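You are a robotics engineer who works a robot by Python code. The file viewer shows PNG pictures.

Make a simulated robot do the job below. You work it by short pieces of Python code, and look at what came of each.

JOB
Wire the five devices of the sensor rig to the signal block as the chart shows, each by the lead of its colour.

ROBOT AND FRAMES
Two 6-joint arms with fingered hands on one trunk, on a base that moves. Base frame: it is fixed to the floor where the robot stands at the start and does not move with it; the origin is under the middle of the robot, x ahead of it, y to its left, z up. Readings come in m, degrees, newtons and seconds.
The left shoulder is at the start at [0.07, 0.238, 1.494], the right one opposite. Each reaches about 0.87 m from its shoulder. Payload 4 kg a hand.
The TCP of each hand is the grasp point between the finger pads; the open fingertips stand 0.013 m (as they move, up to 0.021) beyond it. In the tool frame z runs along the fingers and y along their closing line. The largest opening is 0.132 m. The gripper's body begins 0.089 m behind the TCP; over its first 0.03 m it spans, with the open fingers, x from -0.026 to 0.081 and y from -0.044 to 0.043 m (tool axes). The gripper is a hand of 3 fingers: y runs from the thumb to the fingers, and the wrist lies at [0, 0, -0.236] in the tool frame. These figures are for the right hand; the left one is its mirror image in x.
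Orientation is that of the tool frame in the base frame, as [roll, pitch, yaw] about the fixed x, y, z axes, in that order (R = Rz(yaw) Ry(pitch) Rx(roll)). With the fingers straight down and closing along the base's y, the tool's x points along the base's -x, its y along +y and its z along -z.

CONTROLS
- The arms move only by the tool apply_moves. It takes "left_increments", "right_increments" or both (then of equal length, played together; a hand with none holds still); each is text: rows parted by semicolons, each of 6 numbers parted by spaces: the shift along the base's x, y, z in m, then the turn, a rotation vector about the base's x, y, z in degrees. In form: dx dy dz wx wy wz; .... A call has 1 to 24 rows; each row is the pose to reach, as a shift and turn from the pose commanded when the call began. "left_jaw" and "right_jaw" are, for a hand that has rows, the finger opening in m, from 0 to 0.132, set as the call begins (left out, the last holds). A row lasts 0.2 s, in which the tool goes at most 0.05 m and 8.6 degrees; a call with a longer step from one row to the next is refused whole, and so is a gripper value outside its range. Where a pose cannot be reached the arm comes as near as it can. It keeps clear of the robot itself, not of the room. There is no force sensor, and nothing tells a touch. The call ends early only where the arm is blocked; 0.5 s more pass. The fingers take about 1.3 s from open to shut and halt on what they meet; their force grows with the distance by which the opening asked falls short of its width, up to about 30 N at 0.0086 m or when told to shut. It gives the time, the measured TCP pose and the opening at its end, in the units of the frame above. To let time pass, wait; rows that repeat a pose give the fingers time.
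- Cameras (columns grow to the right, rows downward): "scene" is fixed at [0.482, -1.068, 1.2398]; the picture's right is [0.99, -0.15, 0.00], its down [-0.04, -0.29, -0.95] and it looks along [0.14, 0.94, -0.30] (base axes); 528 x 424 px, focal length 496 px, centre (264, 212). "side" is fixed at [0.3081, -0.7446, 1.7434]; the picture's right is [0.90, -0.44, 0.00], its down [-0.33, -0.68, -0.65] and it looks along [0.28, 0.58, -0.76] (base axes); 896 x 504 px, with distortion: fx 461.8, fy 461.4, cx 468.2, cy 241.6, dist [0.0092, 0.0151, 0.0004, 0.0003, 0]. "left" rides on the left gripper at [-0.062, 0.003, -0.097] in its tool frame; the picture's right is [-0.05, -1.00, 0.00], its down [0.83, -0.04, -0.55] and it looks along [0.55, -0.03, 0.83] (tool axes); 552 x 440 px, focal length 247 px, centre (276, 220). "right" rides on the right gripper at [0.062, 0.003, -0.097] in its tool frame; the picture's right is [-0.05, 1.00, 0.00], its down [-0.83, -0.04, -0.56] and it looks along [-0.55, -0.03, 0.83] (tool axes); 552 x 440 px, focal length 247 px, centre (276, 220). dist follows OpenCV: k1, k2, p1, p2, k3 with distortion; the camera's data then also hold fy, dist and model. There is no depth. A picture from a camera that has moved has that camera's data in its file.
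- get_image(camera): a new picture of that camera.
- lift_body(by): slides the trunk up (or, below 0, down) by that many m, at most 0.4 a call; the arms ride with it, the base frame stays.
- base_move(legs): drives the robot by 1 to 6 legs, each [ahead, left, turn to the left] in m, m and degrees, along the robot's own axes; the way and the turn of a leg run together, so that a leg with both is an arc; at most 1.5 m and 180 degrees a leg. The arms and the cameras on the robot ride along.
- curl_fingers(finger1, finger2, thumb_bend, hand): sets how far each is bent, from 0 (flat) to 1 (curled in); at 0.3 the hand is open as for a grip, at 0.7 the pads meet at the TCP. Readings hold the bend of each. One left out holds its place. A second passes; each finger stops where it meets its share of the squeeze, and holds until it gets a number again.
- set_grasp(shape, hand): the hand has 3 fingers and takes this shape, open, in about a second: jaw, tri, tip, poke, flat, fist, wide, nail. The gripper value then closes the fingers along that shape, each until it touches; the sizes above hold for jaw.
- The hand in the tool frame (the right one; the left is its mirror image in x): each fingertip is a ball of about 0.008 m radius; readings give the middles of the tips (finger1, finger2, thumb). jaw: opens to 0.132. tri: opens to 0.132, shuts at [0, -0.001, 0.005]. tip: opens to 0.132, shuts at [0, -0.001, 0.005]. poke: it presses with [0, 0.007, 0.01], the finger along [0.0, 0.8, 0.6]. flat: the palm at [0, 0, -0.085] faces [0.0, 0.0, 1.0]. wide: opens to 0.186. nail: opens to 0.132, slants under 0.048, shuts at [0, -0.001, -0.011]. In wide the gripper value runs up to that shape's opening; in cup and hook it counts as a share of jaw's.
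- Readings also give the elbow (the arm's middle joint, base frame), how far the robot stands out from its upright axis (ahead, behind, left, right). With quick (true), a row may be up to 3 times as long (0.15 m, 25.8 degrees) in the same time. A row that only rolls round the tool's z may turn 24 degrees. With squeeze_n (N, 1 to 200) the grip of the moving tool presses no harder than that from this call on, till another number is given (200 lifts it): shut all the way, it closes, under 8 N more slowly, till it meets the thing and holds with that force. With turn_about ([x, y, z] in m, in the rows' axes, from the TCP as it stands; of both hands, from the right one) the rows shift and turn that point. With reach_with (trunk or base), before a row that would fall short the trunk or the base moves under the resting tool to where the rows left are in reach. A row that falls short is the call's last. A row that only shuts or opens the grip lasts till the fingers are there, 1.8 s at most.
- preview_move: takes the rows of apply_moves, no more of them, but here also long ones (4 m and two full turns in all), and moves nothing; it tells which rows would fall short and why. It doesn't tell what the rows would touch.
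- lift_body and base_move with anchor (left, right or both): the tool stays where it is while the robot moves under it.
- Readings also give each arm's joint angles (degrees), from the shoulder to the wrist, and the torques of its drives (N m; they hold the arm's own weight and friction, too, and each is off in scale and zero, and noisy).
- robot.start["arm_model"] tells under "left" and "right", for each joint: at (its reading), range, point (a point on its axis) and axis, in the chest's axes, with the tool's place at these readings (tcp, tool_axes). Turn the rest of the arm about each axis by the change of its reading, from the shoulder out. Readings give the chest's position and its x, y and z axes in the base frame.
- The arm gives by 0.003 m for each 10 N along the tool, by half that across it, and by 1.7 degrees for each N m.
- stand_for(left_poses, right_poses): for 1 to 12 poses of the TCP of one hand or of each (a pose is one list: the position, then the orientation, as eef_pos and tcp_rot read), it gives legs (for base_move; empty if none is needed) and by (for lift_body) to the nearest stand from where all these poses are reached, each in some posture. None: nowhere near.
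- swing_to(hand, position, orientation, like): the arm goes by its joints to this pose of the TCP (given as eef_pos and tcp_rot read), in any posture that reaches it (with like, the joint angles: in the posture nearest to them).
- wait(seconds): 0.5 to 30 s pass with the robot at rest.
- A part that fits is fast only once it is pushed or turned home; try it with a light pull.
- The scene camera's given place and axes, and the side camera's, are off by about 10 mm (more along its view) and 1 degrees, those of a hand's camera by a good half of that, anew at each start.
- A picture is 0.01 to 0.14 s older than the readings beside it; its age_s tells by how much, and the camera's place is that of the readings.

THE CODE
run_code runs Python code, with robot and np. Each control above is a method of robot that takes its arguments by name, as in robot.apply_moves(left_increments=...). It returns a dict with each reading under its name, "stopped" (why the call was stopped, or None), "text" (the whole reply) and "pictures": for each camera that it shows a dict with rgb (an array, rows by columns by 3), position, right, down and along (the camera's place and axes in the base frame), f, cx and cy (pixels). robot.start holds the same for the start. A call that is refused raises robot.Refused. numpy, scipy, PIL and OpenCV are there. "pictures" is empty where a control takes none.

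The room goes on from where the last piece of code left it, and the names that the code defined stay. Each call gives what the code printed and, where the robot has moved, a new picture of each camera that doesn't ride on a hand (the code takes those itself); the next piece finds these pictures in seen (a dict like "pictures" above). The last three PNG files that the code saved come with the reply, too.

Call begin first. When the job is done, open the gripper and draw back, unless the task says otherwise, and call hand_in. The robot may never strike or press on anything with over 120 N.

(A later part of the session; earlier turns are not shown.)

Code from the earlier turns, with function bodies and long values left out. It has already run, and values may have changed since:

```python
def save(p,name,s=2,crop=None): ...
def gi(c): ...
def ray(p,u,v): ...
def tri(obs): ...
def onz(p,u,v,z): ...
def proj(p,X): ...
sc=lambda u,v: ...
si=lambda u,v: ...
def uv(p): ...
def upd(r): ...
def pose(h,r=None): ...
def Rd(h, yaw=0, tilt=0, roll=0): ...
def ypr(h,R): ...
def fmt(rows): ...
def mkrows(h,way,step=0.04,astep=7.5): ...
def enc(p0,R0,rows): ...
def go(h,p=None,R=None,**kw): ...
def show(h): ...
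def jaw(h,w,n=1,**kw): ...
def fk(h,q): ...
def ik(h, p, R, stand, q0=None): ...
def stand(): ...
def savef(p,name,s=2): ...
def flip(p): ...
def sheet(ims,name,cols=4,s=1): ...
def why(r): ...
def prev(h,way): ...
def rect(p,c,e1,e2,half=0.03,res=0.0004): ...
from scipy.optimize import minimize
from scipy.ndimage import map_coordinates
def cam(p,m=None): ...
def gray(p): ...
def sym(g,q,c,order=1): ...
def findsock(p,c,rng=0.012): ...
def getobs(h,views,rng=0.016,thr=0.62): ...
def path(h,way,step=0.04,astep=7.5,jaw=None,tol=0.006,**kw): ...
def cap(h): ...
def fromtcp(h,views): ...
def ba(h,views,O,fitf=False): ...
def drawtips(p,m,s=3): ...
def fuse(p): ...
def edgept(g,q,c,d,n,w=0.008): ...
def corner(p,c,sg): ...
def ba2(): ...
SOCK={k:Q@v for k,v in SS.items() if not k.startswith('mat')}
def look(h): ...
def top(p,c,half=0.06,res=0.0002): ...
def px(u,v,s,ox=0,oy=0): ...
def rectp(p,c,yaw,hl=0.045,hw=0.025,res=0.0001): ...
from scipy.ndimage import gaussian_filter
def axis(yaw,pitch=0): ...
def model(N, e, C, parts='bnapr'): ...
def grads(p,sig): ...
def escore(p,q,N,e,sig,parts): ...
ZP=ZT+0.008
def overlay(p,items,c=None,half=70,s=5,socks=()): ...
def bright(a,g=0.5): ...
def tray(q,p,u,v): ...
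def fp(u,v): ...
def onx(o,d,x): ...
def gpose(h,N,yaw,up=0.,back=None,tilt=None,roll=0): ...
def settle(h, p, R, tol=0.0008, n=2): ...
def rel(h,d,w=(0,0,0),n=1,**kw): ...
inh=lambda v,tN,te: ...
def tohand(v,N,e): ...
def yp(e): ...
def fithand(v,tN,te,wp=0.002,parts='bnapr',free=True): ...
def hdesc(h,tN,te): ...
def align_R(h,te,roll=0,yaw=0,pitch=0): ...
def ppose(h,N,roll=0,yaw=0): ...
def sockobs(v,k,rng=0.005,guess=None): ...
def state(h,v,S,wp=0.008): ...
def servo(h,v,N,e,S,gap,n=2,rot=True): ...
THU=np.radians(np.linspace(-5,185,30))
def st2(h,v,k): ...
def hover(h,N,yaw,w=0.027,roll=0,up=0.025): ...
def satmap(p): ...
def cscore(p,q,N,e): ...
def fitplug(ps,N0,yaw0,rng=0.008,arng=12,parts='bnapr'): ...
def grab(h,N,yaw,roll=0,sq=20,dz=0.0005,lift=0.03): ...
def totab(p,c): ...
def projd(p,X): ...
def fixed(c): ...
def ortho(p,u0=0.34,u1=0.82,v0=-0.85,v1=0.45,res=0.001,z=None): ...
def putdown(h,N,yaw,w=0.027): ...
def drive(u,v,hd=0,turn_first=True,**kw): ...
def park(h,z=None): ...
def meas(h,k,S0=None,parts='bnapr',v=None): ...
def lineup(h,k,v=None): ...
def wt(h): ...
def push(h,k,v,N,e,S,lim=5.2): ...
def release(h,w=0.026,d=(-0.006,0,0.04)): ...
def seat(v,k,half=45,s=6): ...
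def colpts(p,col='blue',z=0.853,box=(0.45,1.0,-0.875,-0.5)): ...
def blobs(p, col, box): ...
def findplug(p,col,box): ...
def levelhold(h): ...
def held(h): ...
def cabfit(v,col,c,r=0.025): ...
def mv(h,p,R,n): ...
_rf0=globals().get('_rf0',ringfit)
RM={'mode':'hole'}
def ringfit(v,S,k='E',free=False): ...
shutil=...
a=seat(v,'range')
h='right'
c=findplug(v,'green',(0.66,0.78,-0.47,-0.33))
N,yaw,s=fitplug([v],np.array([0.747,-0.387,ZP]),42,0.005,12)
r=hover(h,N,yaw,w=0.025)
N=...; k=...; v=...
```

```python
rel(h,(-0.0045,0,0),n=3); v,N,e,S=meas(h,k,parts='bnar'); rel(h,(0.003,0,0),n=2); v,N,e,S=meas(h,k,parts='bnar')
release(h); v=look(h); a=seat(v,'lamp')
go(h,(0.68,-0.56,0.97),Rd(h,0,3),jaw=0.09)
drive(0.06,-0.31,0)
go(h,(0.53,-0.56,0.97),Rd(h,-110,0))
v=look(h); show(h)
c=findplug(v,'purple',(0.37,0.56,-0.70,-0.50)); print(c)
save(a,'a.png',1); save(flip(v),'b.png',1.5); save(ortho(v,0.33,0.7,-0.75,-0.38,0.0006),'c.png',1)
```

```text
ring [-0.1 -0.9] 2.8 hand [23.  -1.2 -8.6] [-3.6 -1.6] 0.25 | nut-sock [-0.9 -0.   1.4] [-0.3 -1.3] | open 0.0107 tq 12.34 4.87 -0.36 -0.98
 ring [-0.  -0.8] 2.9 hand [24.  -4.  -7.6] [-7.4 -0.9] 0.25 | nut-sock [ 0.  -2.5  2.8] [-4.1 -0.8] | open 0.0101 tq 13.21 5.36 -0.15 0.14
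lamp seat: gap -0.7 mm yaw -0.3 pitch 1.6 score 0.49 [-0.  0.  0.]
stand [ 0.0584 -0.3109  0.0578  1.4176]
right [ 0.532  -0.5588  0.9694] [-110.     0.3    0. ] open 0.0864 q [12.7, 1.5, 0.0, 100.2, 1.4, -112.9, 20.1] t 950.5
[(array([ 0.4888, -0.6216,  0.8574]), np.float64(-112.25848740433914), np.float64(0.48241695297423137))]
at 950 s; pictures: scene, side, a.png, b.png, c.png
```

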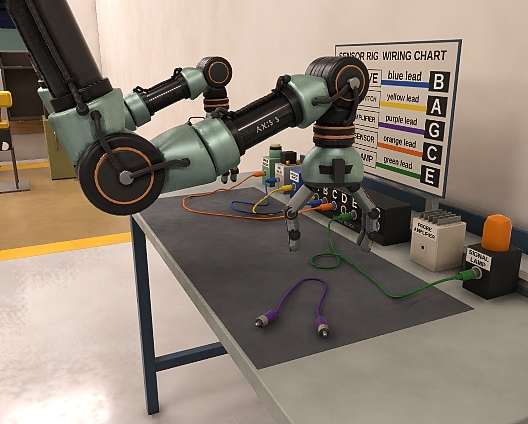

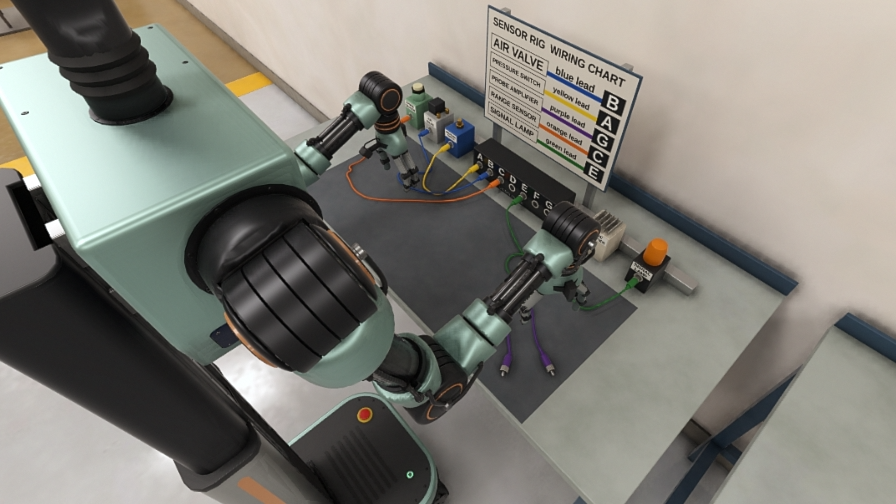

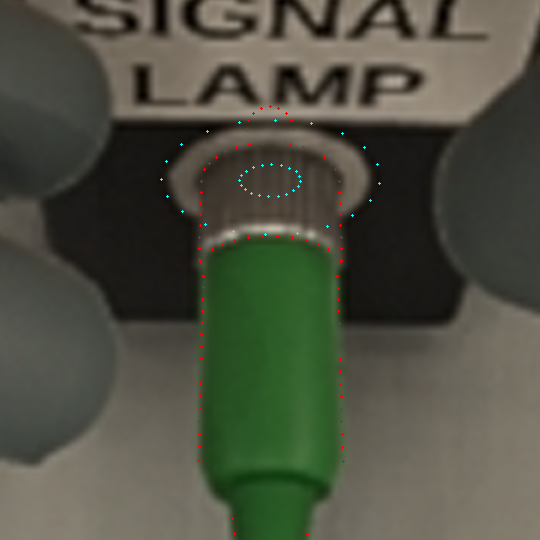

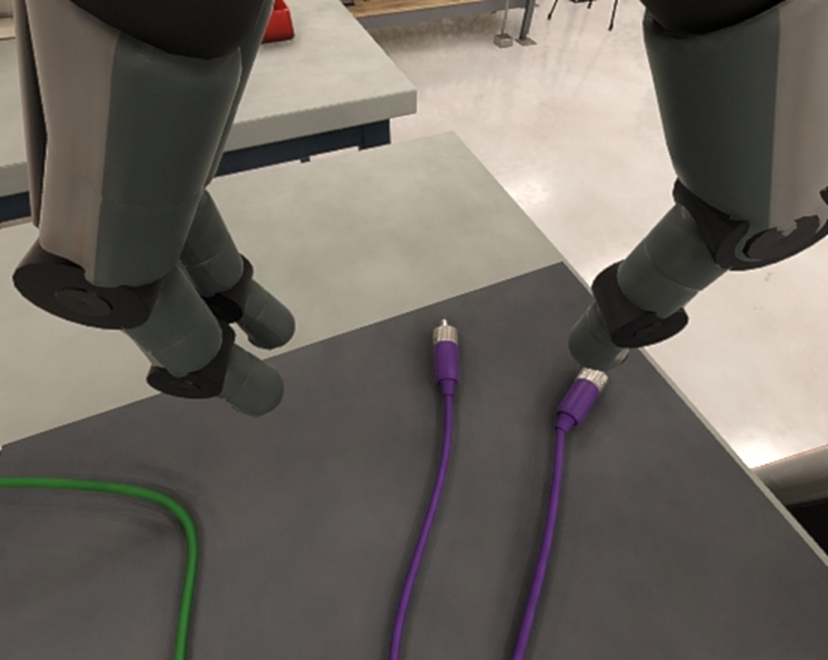

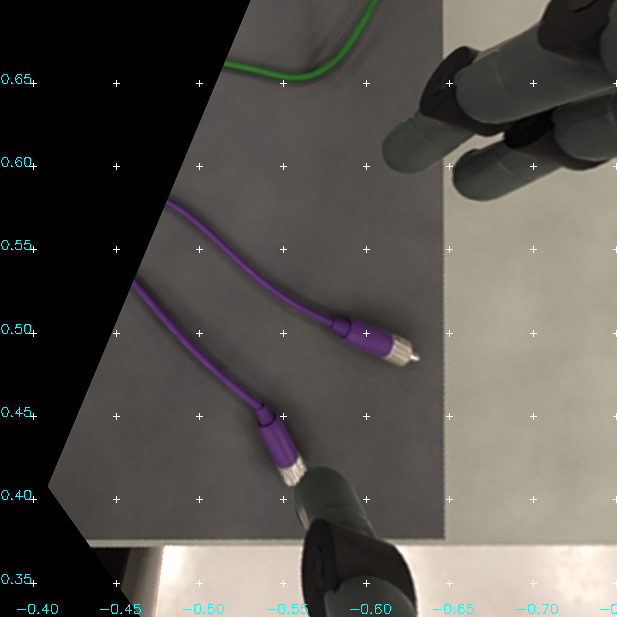

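```python
N,yaw=c[0][0],c[0][1]
st=(0.175,-0.145,0,1.417)
print(ik(h,*gpose(h,N,yaw,0),st,q0=[-15,45,0,105,45,-85,0]))
print(ik(h,SOCK['G']-[0.018,0,-0.005],Rd(h,0,2.5),st,q0=[30,0,0,50,0,-85,-90]))
go(h,(0.45,-0.68,0.96),Rd(h,-110,0),jaw=0.04)
drive(0.175,-0.145,0)
show(h); show('left')
r=hover(h,N,yaw,w=0.027); show(h)
save(overlay(r[3],[(r[0],axis(r[1]))],half=90),'a.png',1)
```

```text
(array([-18.,  43.,   0.,  98.,  40., -79.,  28.]), np.float64(0.0), array([ 0.2 , -0.6 ,  1.19]))
(array([ 35.,  -5.,   0.,  53.,  -4., -85., -87.]), np.float64(0.0), array([ 0.45, -0.36,  1.17]))
stand [ 0.1815 -0.1529 -0.1422  1.4167]
right [ 0.5684 -0.5205  0.9584] [-110.    -0.2    0. ] open 0.0391 q [-4.5, 34.1, 0.0, 110.9, 35.2, -102.6, 31.8] t 954.1
left [0.6664 0.1152 0.97  ] [-0.2  2.9 -0.2] open 0.0779 q [13.0, 5.8, 0.0, 100.0, 6.2, -109.8, -89.0] t 954.1
hover fit [ 0.4883 -0.6221  0.8574] -112.4 0.46
right [ 0.4971 -0.6015  0.8863] [-112.1    2.5   -0.1] open 0.0268 q [-21.3, 48.3, 0.0, 104.3, 43.1, -80.0, 33.3] t 956.0
at 956 s; pictures: scene, side, a.png
```

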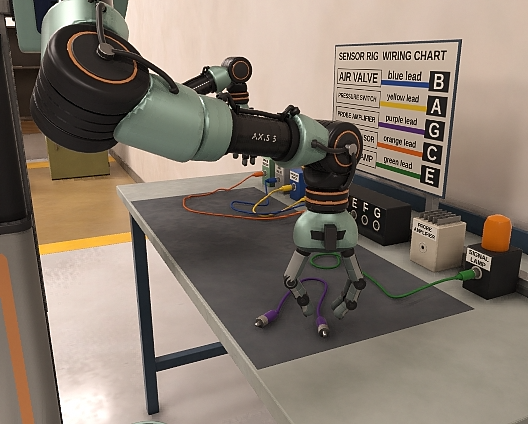

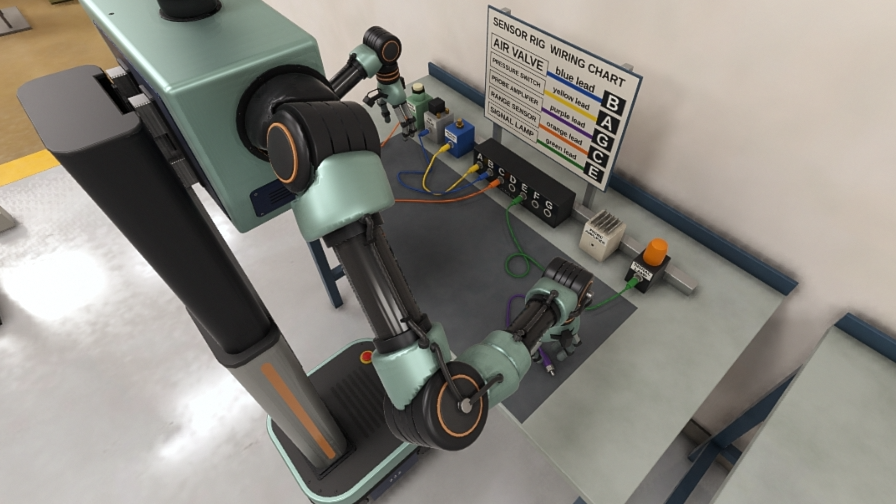

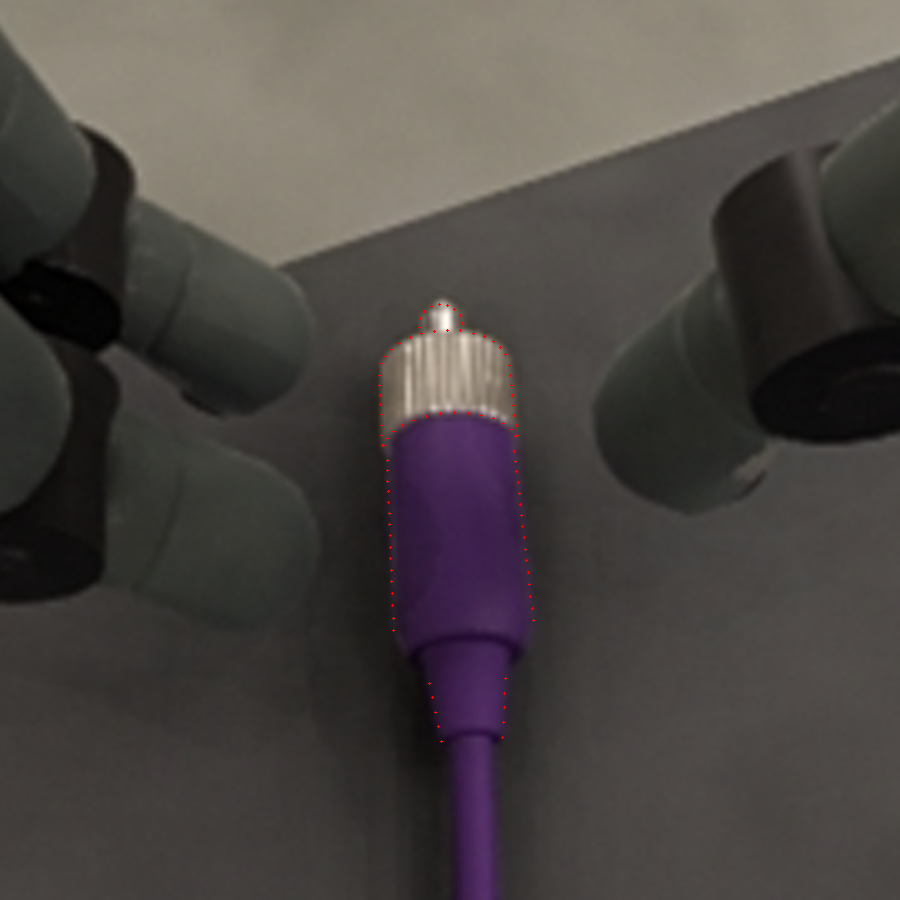

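```python
BACK=0.0232
v=grab(h,r[0],r[1],sq=26)
if v is not None and held(h):
    shutil.copy('g.png','h.png')
    levelhold(h); RM['mode']='hole'
    k='G';p,R=ppose(h,SOCK[k]-[0.04,0,0])
    ok=path(h,[((0.60,-0.58,0.93),Rd(h,-70,2.5)),((0.69,-0.48,0.95),Rd(h,-20,2.5)),((0.72,-0.39,0.93),Rd(h,0,2.5)),(p,R)],astep=8,step=0.028)
    x=lineup(h,k,look(h)); v,N,e,S=x
    if np.abs((S-N)[1:]).max()<0.0013: ok=push(h,k,*x)
    else: save(overlay(v,[(N,e)],socks=[S],half=60),'g.png',1)
```

```text
low fit [ 0.4886 -0.622   0.8574] -112.3 0.45 [3.7, 9.38, 0.08, 4.15, -0.07, 0.09, 0.03]
down err [0.3 1.4 1.2] plug (array([24.2, -1. , -8.7]), array([ 0.3, -2.5])) 0.45 [2.83, 9.45, 0.17, 4.17, -0.01, 0.18, 0.05]
down err [-0.4 -0.5  1.1] plug (array([23.1,  0.2, -8.5]), array([-0.2, -2.4])) 0.44 [2.56, 8.96, 0.12, 3.85, 0.07, 0.28, 0.06]
shut (array([23.8,  0.9, -7.9]), array([-2.7, -2.1])) 0.34 0.0121 [[0.0118, 0.0139, 0.0052], [-0.0127, 0.0133, 0.0052], [-0.0005, -0.0109, 0.0026]]
lifted (array([23.8,  0.5, -8.4]), array([-2.9, -2.4])) 0.31 0.0124 [[0.0118, 0.0139, 0.0052], [-0.0127, 0.0133, 0.0052], [-0.0002, -0.0118, 0.0025]]
 ring [-1.2 -0. ] 6.9 hand [23.8 -0.5 -7.8] [-3.8 -0.5] 0.32 | nut-sock [-39.   -1.   -0.4] [-1.4  1.7] | open 0.0106 tq 12.55 5.79 -0.04 0.16
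 ring [-0.4  0.1] 6.1 hand [23.8 -0.6 -8.1] [-4.  -1.4] 0.34 | nut-sock [-22.3   0.3   0.5] [ 0.1 -0.9] | open 0.0106 tq 13.08 6.08 -0.09 0.09
 ring [0.7 0.7] 5.1 hand [23.8 -0.7 -8.2] [-4.  -1.2] 0.33 | nut-sock [-13.8   0.4   1.3] [ 0.1 -0.7] | open 0.0106 tq 13.94 6.01 -0.09 0.13
 ring [0.7 0.5] 5.0 hand [23.7 -0.7 -8.1] [-4.  -1.3] 0.33 | nut-sock [-12.9  -0.1   1.2] [ 0.1 -0.7] | open 0.0106 tq 13.43 5.9 -0.05 0.14
 ring [ 0.1 -0.5] 4.5 hand [23.7 -0.6 -7.7] [-4.3 -0.5] 0.33 | nut-sock [-7.1 -0.3 -0.5] [-0.2 -0.1] | open 0.0113 tq 15.71 6.36 0.0 1.02
 ring [-0.2 -0.2] 4.4 hand [23.6 -0.8 -7.7] [-4.7 -0.3] 0.32 | nut-sock [-4.6 -0.1 -1. ] [-0.7 -0.3] | open 0.0115 tq 18.07 7.56 0.07 2.29
 ring [ 0.8 -0.4] 3.4 hand [23.3 -0.8 -8.1] [-4.8 -1.3] 0.29 | nut-sock [-0.5  0.  -1. ] [-0.7 -1.2] | open 0.0115 tq 18.29 7.85 0.08 2.44
 ring [ 0.7 -0.2] 3.3 hand [24.7 -0.9 -8. ] [-4.9 -1.6] 0.28 | nut-sock [ 1.  -0.4 -0.7] [-0.7 -1.6] | open 0.0115 tq 18.91 8.0 -0.15 2.71
over 0.004518842767097627
 ring [ 0.3 -0.1] 3.2 hand [23.6 -0.7 -8.5] [-4.6 -2.3] 0.28 | nut-sock [-0.4 -0.3 -1. ] [-0.5 -1.9] | open 0.0115 tq 15.36 6.39 -0.06 0.99
 ring [-0.  -0.3] 3.2 hand [23.9 -0.7 -7.9] [-4.3 -0.6] 0.27 | nut-sock [-0.5 -0.4  0.5] [-0.3  0.2] | open 0.011 tq 12.02 5.15 -0.01 -0.84
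unloaded -0.28
HOME
at 990 s; pictures: scene, side, h.png, g.png
```

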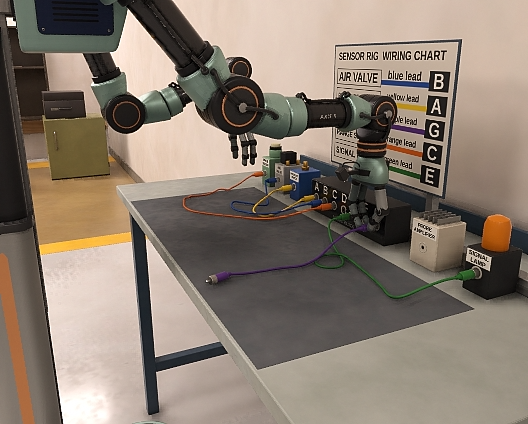

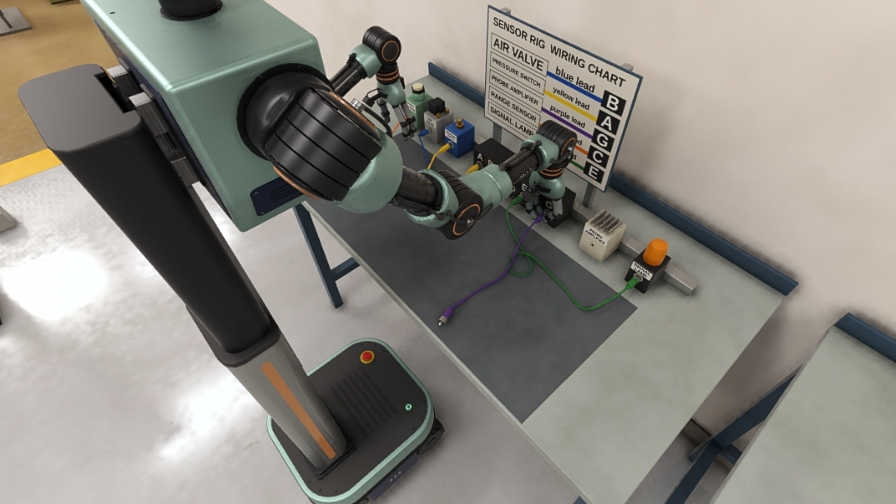

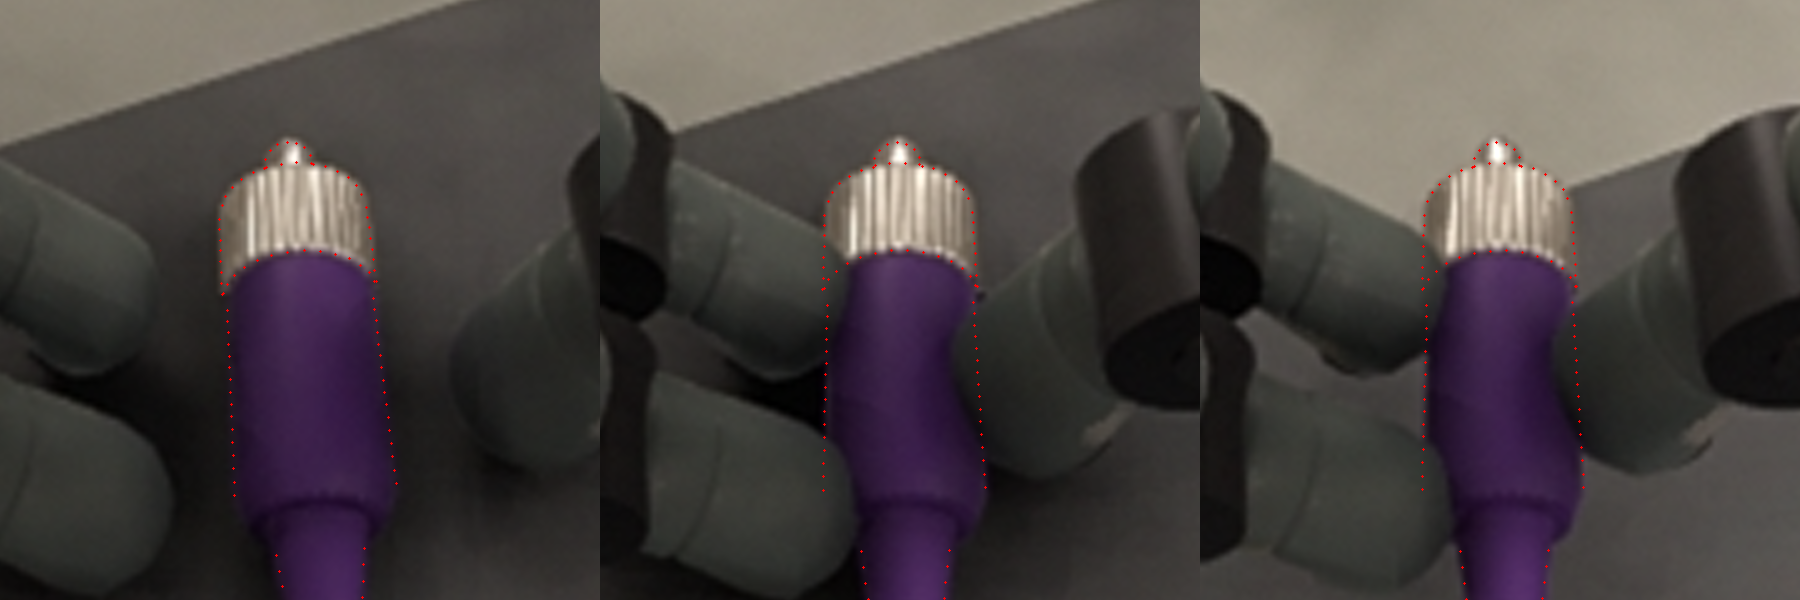

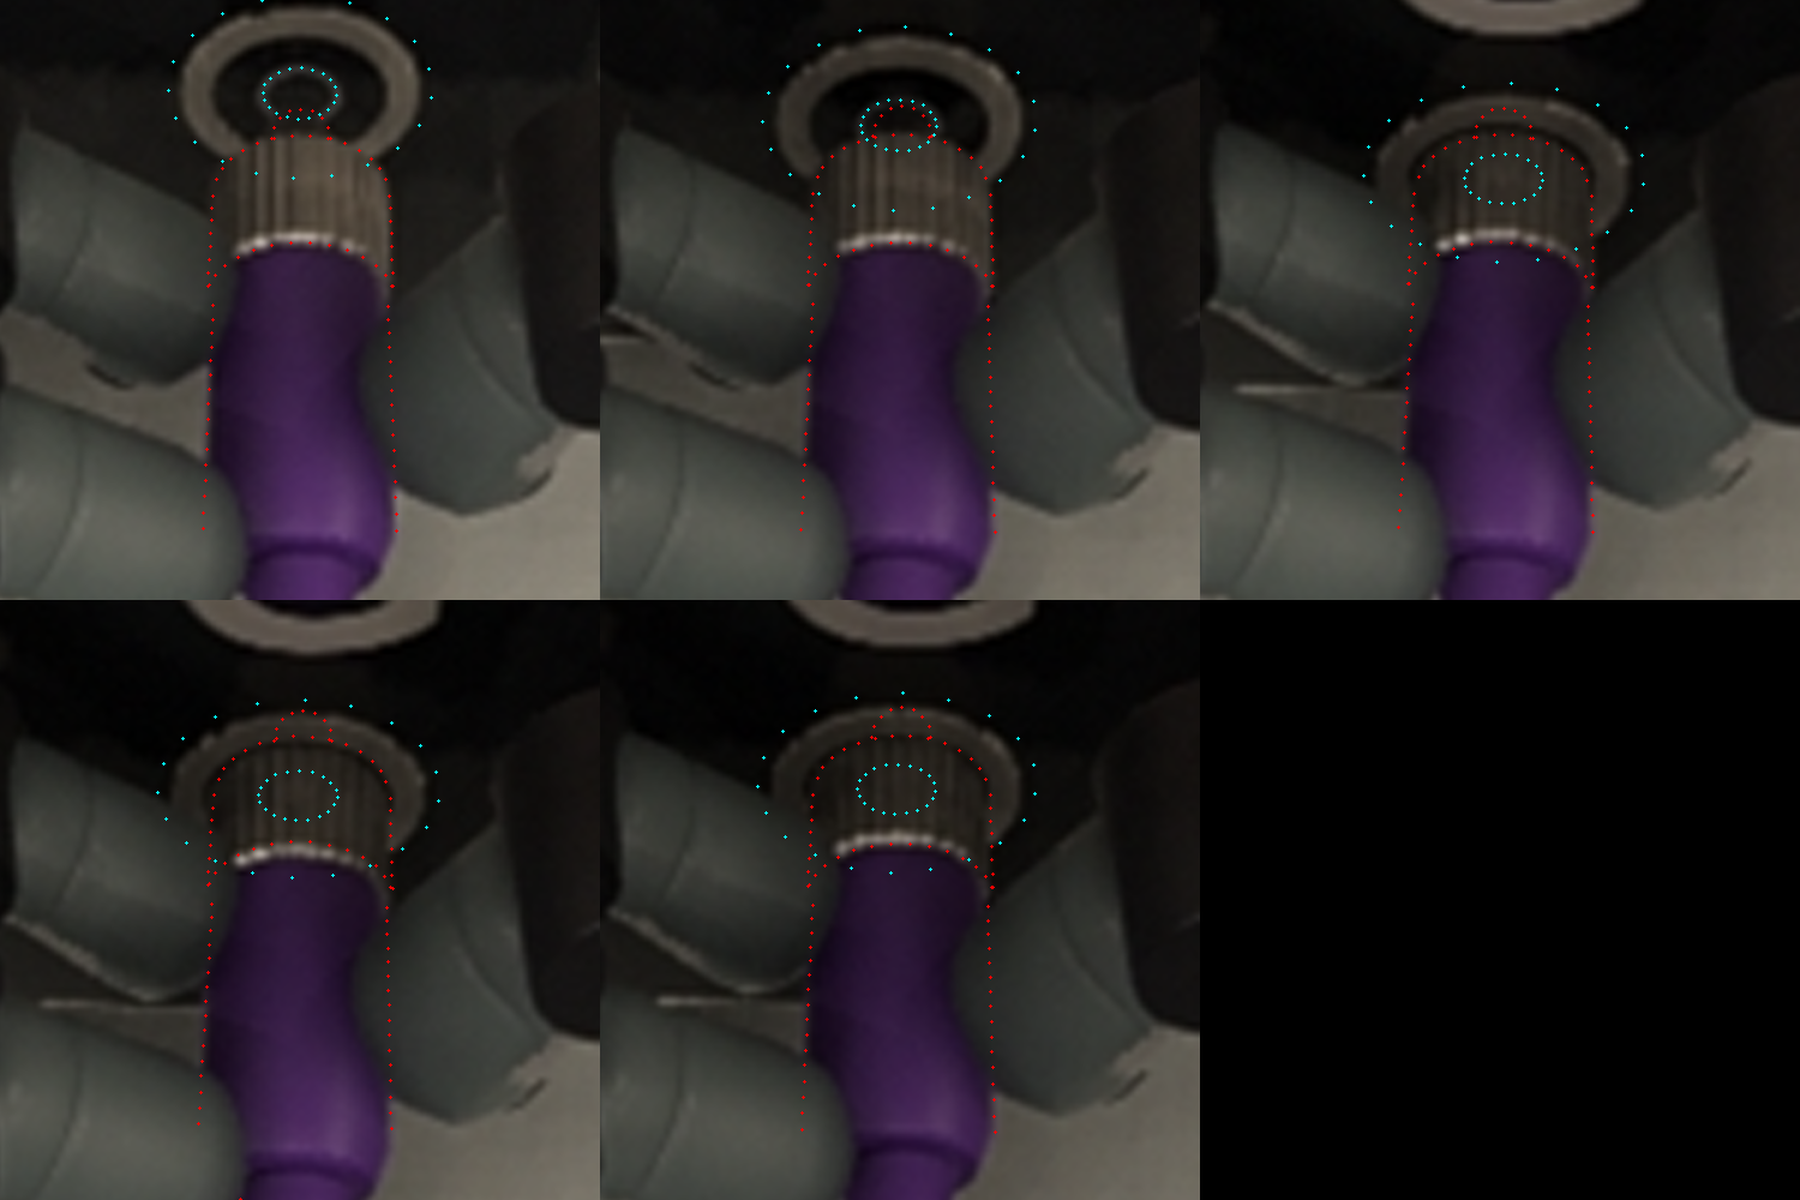

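```python
release(h); v=look(h); a=seat(v,'G')
go(h,(0.66,-0.39,0.97),Rd(h,0,3),jaw=0.06)
drive(0.03,-0.15,0)
ok=path(h,[((0.50,-0.39,0.96),Rd(h,-90,0)),((0.47,-0.39,0.95),Rd(h,-170,0))],astep=8.4)
v=look(h); show(h)
c=findplug(v,'purple',(0.33,0.50,-0.52,-0.25)); print(c)
save(a,'a.png',1); save(flip(v),'b.png',1.5)
```

```text
G seat: gap -1.4 mm yaw 0.5 pitch 7.8 score 0.50 [ 0.1 -0.6  0. ]
stand [ 0.0232 -0.1446 -0.4422  1.4167]
right [ 0.4716 -0.3931  0.9489] [-170.     0.3    0.1] open 0.0591 q [7.4, 1.0, 0.0, 103.3, 1.0, -110.9, 79.9] t 1001.4
[]
at 1001 s; pictures: scene, side, a.png, b.png
```

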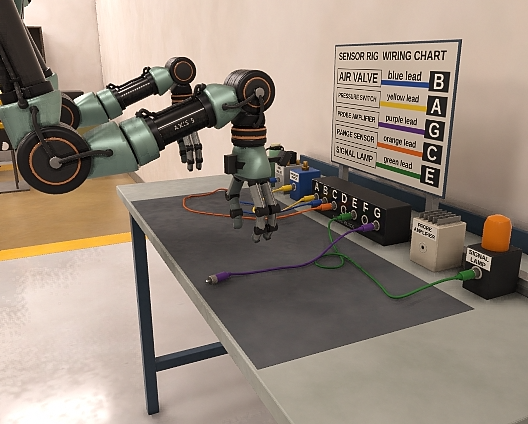

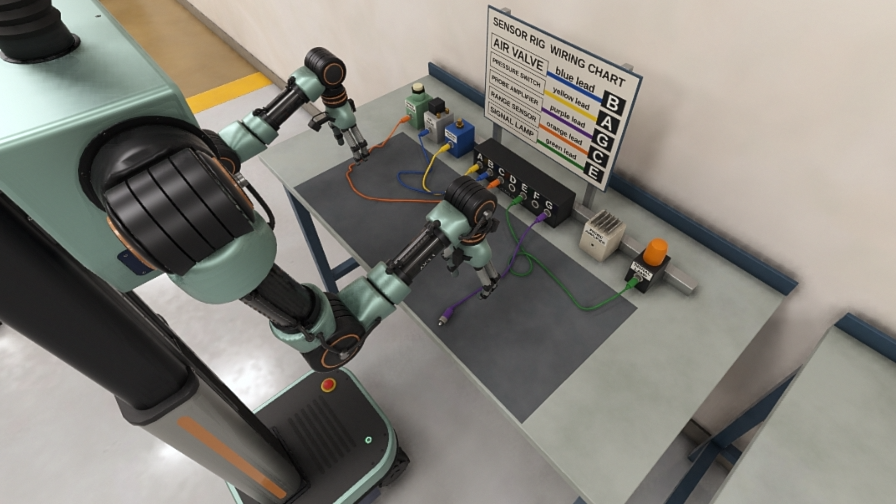

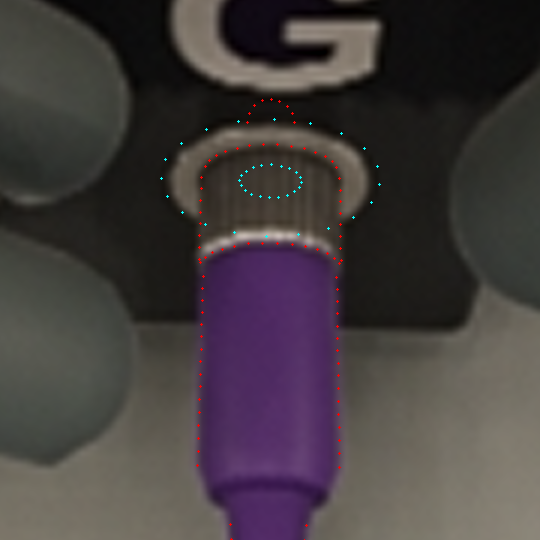

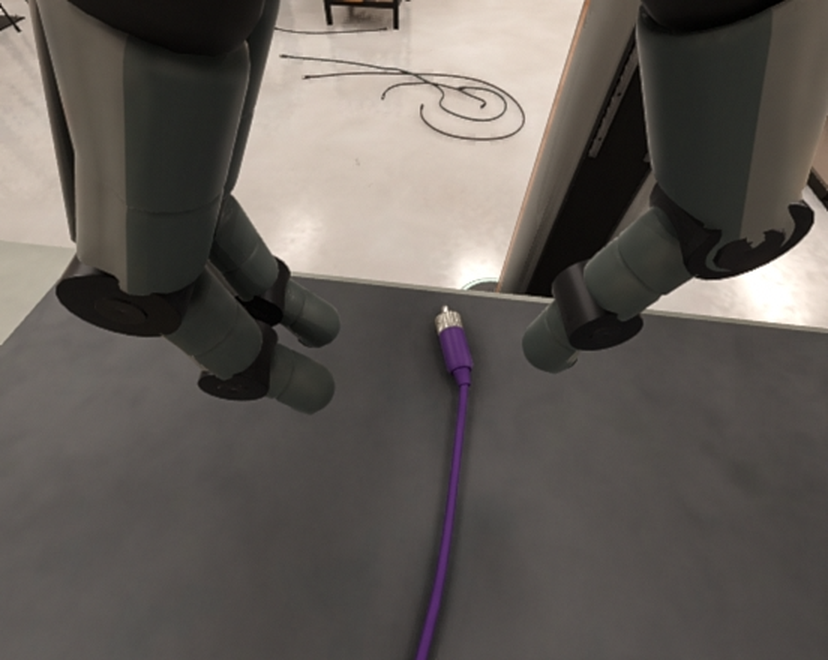

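```python
q=cam(v); A=onz(q,254,230,ZP); B=onz(q,242,183.3,ZP); y0=np.degrees(np.arctan2(*(A-B)[[1,0]])); print(A,B,y0)
N,yaw,s=fitplug([v],A,y0,0.005,12); print(N,yaw,s)
print(ik(h,*gpose(h,N,yaw,0),stand()))
r=hover(h,N,yaw,w=0.027); show(h)
save(overlay(r[3],[(r[0],axis(r[1]))],half=90),'a.png',1)
```

```text
[ 0.3939 -0.3862  0.8574] [ 0.4403 -0.3725  0.8574] -163.54640522326827
[ 0.3963 -0.3856  0.8574] -163.62583223102774 0.5142677901177043
(array([ -1.,  -1.,   0.,  97.,  -2., -98.,  73.]), np.float64(0.0), array([ 0.11, -0.37,  1.1 ]))
hover fit [ 0.3961 -0.3847  0.8574] -163.3 0.49
right [ 0.4178 -0.3779  0.8876] [-163.9    2.5    0.1] open 0.0269 q [-2.4, -2.3, 0.0, 103.1, -3.2, -103.0, 72.7] t 1003.1
at 1003 s; pictures: scene, side, a.png
```

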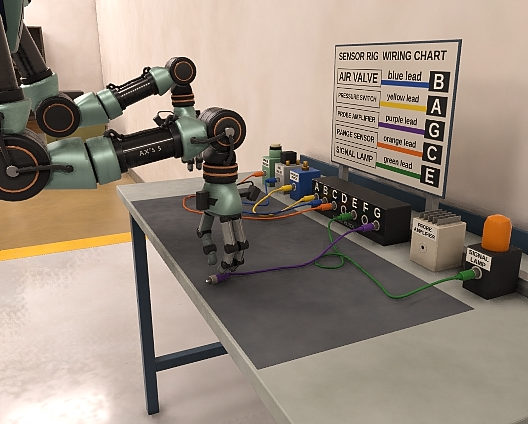

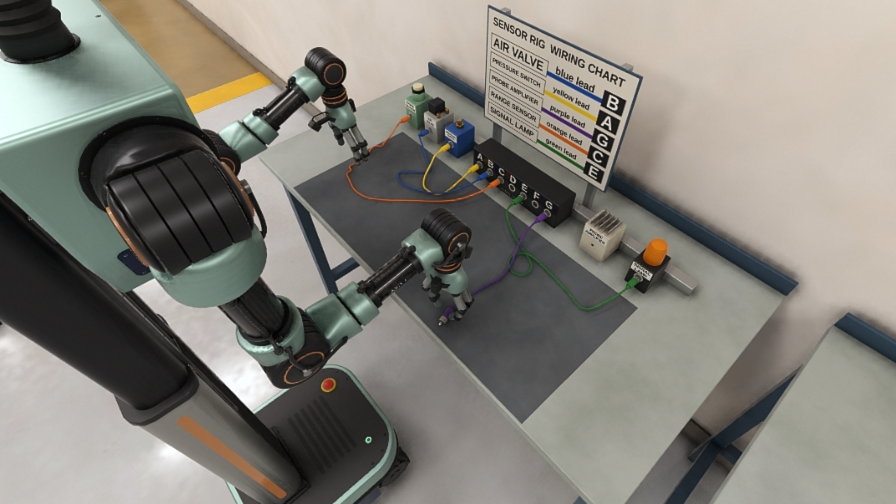

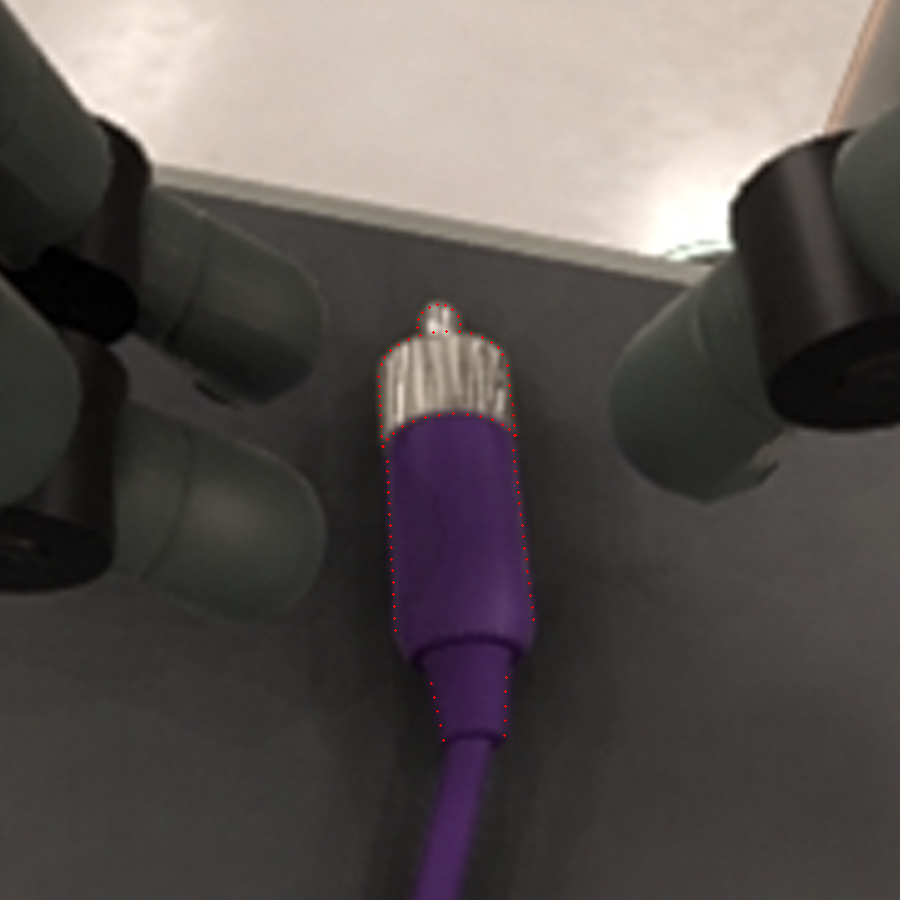

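```python
def outfit(v,S):
    q=cam(v);g=gaussian_filter(np.sqrt(gray(v)+4),0.5)
    D=np.stack([0*THU,np.cos(THU),np.sin(THU)],1)
    def I(c,r):
        m=proj(q,c+r*D);return map_coordinates(g,[m[:,1]-.5,m[:,0]-.5],order=1)
    def f(x):
        c=S+np.r_[x,0]*1e-3
        return -sum(np.mean(np.abs(I(c,r-.0008)+I(c,r+.0008)-2*I(c,r)).clip(0,1.2)) for r in(.0083,.011))
    x=np.array(min(([a,b] for a in np.arange(-2.5,2.6,.25) for b in np.arange(-2,2.1,.25)),key=lambda x:f(np.array(x))),float)
    return S+np.r_[x,0]*1e-3,-f(x)
BACK=0.0228
v=grab(h,r[0],r[1],sq=26)
if v is not None and held(h):
    shutil.copy('g.png','h.png')
    levelhold(h); RM['mode']='hole'
    k='amp'
    ok=path(h,[((0.50,-0.46,0.905),Rd(h,-115,2.5)),((0.575,-0.51,0.91),Rd(h,-65,2.5))],astep=8,step=0.028)
    drive(0.187,-0.235,0,anchor='right')
    p,R=ppose(h,SOCK[k]-[0.04,0,0])
    ok=path(h,[((0.66,-0.51,0.91),Rd(h,-20,2.5)),(p,R)],astep=8,step=0.028)
    v=look(h);print(sockobs(v,k),SOCK[k]);v,N,e,S=meas(h,k,v=v); So,so=outfit(v,S); print('outline',(So-S)*1e3,so)
    sheet([overlay(v,[(N,e)],socks=[S],half=90)],'a.png',1,1); save(flip(v),'b.png',1.5)
```

```text
low fit [ 0.3964 -0.3853  0.8574] -163.2 0.45 [6.41, -0.4, 0.19, 5.8, -0.06, 0.1, 0.04]
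down err [-0.6 -0.1  1.4] plug (array([23.1, -0.8, -8.7]), array([-0. , -2.2])) 0.48 [5.7, -1.76, 0.17, 5.39, 0.15, 0.09, 0.01]
shut (array([23. , -0.7, -7.8]), array([-4.3, -2.8])) 0.35 0.0125 [[0.0112, 0.0139, 0.0046], [-0.0125, 0.0117, 0.0045], [0.0, -0.0135, 0.0027]]
lifted (array([23.2, -1. , -7.9]), array([-4.5, -2.4])) 0.36 0.0125 [[0.0112, 0.0139, 0.0046], [-0.0125, 0.0117, 0.0045], [0.0, -0.0135, 0.0027]]
stand [ 0.1889 -0.2391 -0.3422  1.4169]
(array([ 0.7925, -0.4815,  0.8893]), np.float64(0.9832470275939296)) [ 0.7911 -0.482   0.8893]
 ring [0.7 0.6] 4.4 hand [22.7 -1.8 -7.9] [-5.4 -1.9] 0.27 | nut-sock [-39.1   0.3  -1.4] [-0.7  0.6] | open 0.0121 tq 11.36 6.18 -0.01 0.09
outline [ 0.75 -0.25  0.  ] 0.4276064322019377
at 1021 s; pictures: scene, side, h.png, a.png, b.png
```

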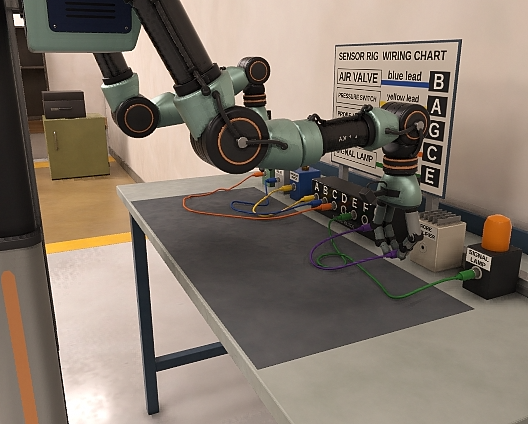

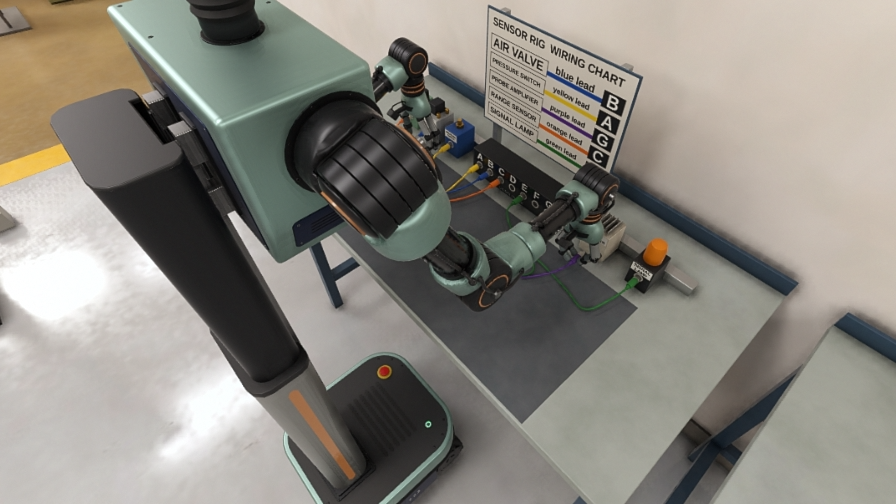

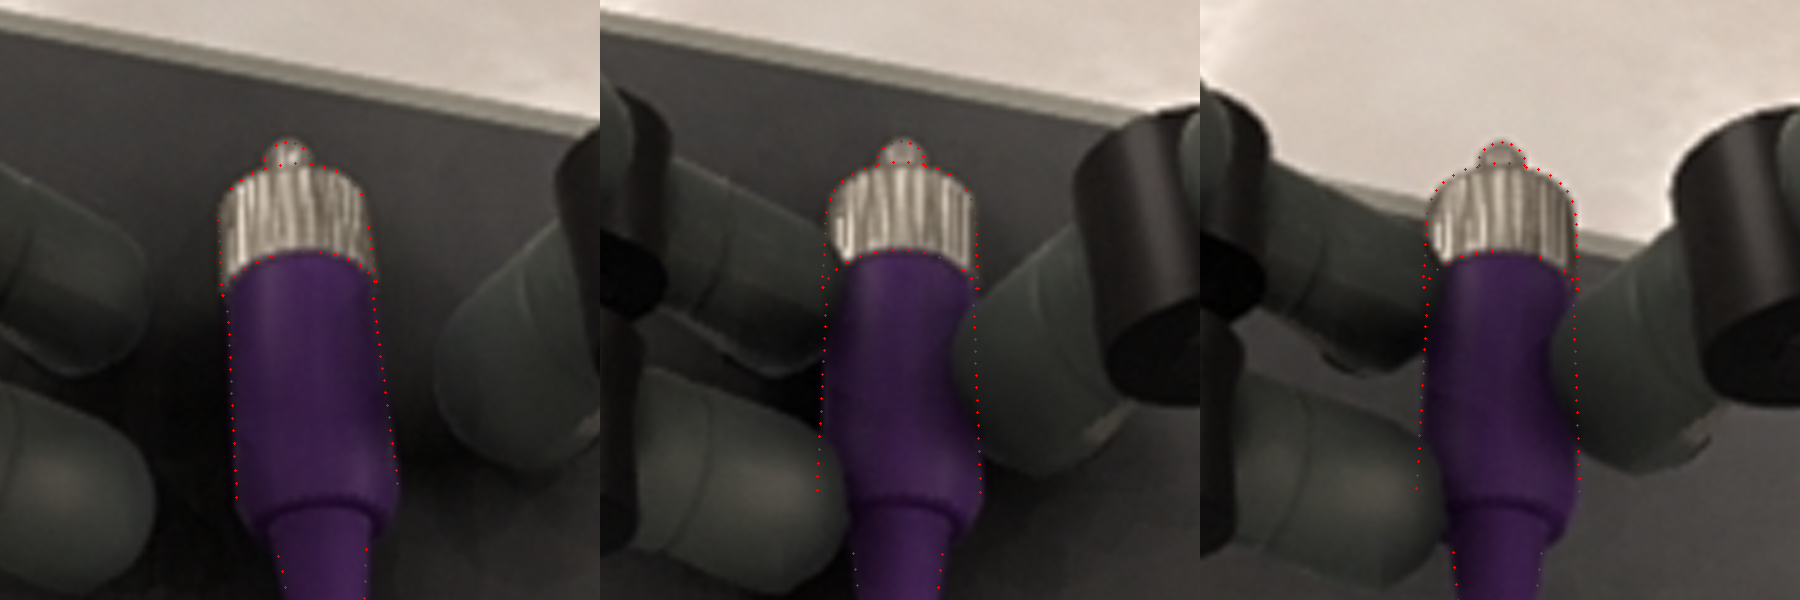

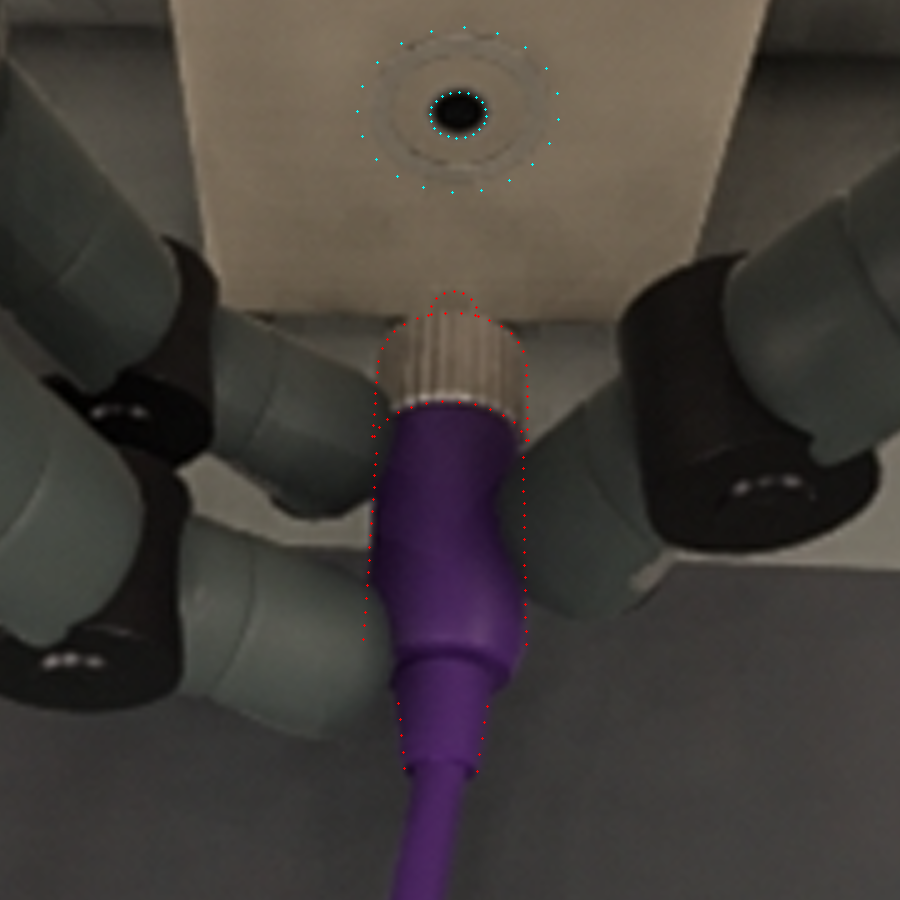

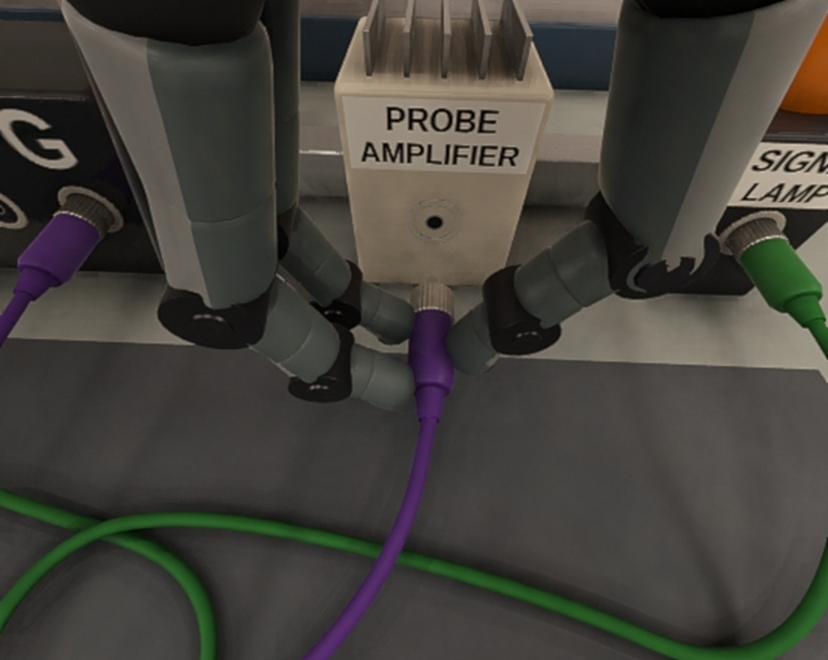

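```python
YY,ZZ=np.meshgrid(np.arange(-0.024,0.0241,0.0004),np.arange(0.016,0.034,0.0004)); GR=np.stack([0*YY,YY,ZZ],-1).reshape(-1,3)
def patch(v,S,g=None):
    g=gaussian_filter(np.sqrt(gray(v)+4),0.6) if g is None else g
    m=proj(cam(v),S+GR);a=map_coordinates(g,[m[:,1]-.5,m[:,0]-.5],order=1).reshape(YY.shape);a=a-gaussian_filter(a,8);return a/np.linalg.norm(a)
def labfit(v,S):
    g=gaussian_filter(np.sqrt(gray(v)+4),0.6);f=lambda x:-(patch(v,S+np.r_[x,0]*1e-3,g)*TPL).sum()
    x=np.array(min(([a,b] for a in np.arange(-3,3.1,1) for b in np.arange(-2,2.1,.5)),key=lambda x:f(np.array(x))),float)
    r=minimize(f,x,method='Nelder-Mead',options=dict(initial_simplex=x+np.vstack([np.zeros(2),.4*np.eye(2)]),xatol=.02));return S+np.r_[r.x,0]*1e-3,-r.fun
TPL=patch(v,S)
def ringfit(v,S,k='E',free=False):
    if k=='amp' and RM['mode']=='label': return labfit(v,np.array(S))
    if k in('valve','range') and RM['mode']=='ring': return _rf0(v,S,'E')
    return _rf0(v,S,k,free)
Z=np.array([0,0,0.0003])
v=servo(h,v,N,e,S+Z,0.024);v,N,e,S=meas(h,k,S,v=v)
Sl,sl=labfit(v,S); print('label',(Sl-S)*1e3,sl)
TPL=patch(v,S); RM['mode']='label'
d=S+Z-N;rel(h,(d[0]-0.0135,d[1]*0.8,d[2]*0.6),n=2);v,N,e,S=meas(h,k,S)
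d=S+Z-N
if abs(d[1])>0.0007 or abs(d[2])>0.001:
    rel(h,(0.001,d[1]*0.8,d[2]*0.6),n=1);v,N,e,S=meas(h,k,S)
if np.abs((S-N)[1:]).max()<0.0014: ok=push(h,k,v,N,e,S)
else: save(overlay(v,[(N,e)],socks=[S],half=60),'g.png',1)
```

```text
ring [0.3 0.7] 3.7 hand [22.8 -1.7 -8. ] [-5.4 -2. ] 0.27 | nut-sock [-24.5   0.3   1.9] [-0.1 -0. ] | open 0.0121 tq 12.22 5.94 -0.07 0.09
label [0.0734 0.1167 0.    ] 0.9821806165043974
 ring [-0.6  0. ] 1.0 hand [23.  -1.5 -7.7] [-5.1 -1.1] 0.29 | nut-sock [-13.1  -0.9   0.2] [0.2 0.9] | open 0.0121 tq 12.67 5.89 -0.06 0.19
 ring [-0.7  0.3] 1.0 hand [22.9 -1.7 -7.7] [-5.4 -1. ] 0.30 | nut-sock [-11.9  -0.4   0.9] [-0.2  1.1] | open 0.012 tq 13.19 5.82 -0.04 0.1
 ring [-0.4 -0.2] 1.0 hand [22.8 -1.8 -7.9] [-6.3 -1.6] 0.29 | nut-sock [-6.9  0.   0.1] [-1.1  0.3] | open 0.0114 tq 14.86 6.59 0.09 0.93
 ring [-2.4  0.3] 0.9 hand [22.5 -2.5 -7.7] [-7.6 -1.5] 0.30 | nut-sock [-3.7 -0.4 -1.3] [-2.5  0.1] | open 0.0115 tq 16.9 7.39 0.21 1.99
 ring [-1.6  0.3] 0.9 hand [22.3 -2.  -7.7] [-6.8 -1.4] 0.30 | nut-sock [-2.9 -0.  -1. ] [-1.6  0. ] | open 0.0116 tq 19.08 8.52 0.1 3.08
 ring [-1.1  0.8] 0.9 hand [22.2 -2.1 -8.1] [-7.  -2.3] 0.27 | nut-sock [ 0.6 -0.4 -1.3] [-1.8 -0.8] | open 0.0116 tq 18.18 7.89 0.12 2.81
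 ring [-1.1  0.8] 0.9 hand [22.2 -1.9 -8.2] [-6.7 -2.3] 0.28 | nut-sock [ 0.7 -0.3 -1.3] [-1.4 -0.9] | open 0.0116 tq 19.08 8.03 0.05 3.31
over 0.007826691883462127
 ring [-1.4  0.3] 0.9 hand [22.5 -2.2 -8.4] [-7. -3.] 0.27 | nut-sock [ 0.7 -0.5 -1.1] [-1.8 -1. ] | open 0.0115 tq 13.74 6.42 0.26 0.62
 ring [-0.6 -0.3] 0.9 hand [22.8 -1.9 -8.4] [-6.1 -2.7] 0.26 | nut-sock [ 0.3 -0.3 -0.2] [-0.8 -0.5] | open 0.0112 tq 11.24 4.79 -0.11 -0.92
unloaded -0.36
HOME
at 1036 s; pictures: scene, side, g.png
```

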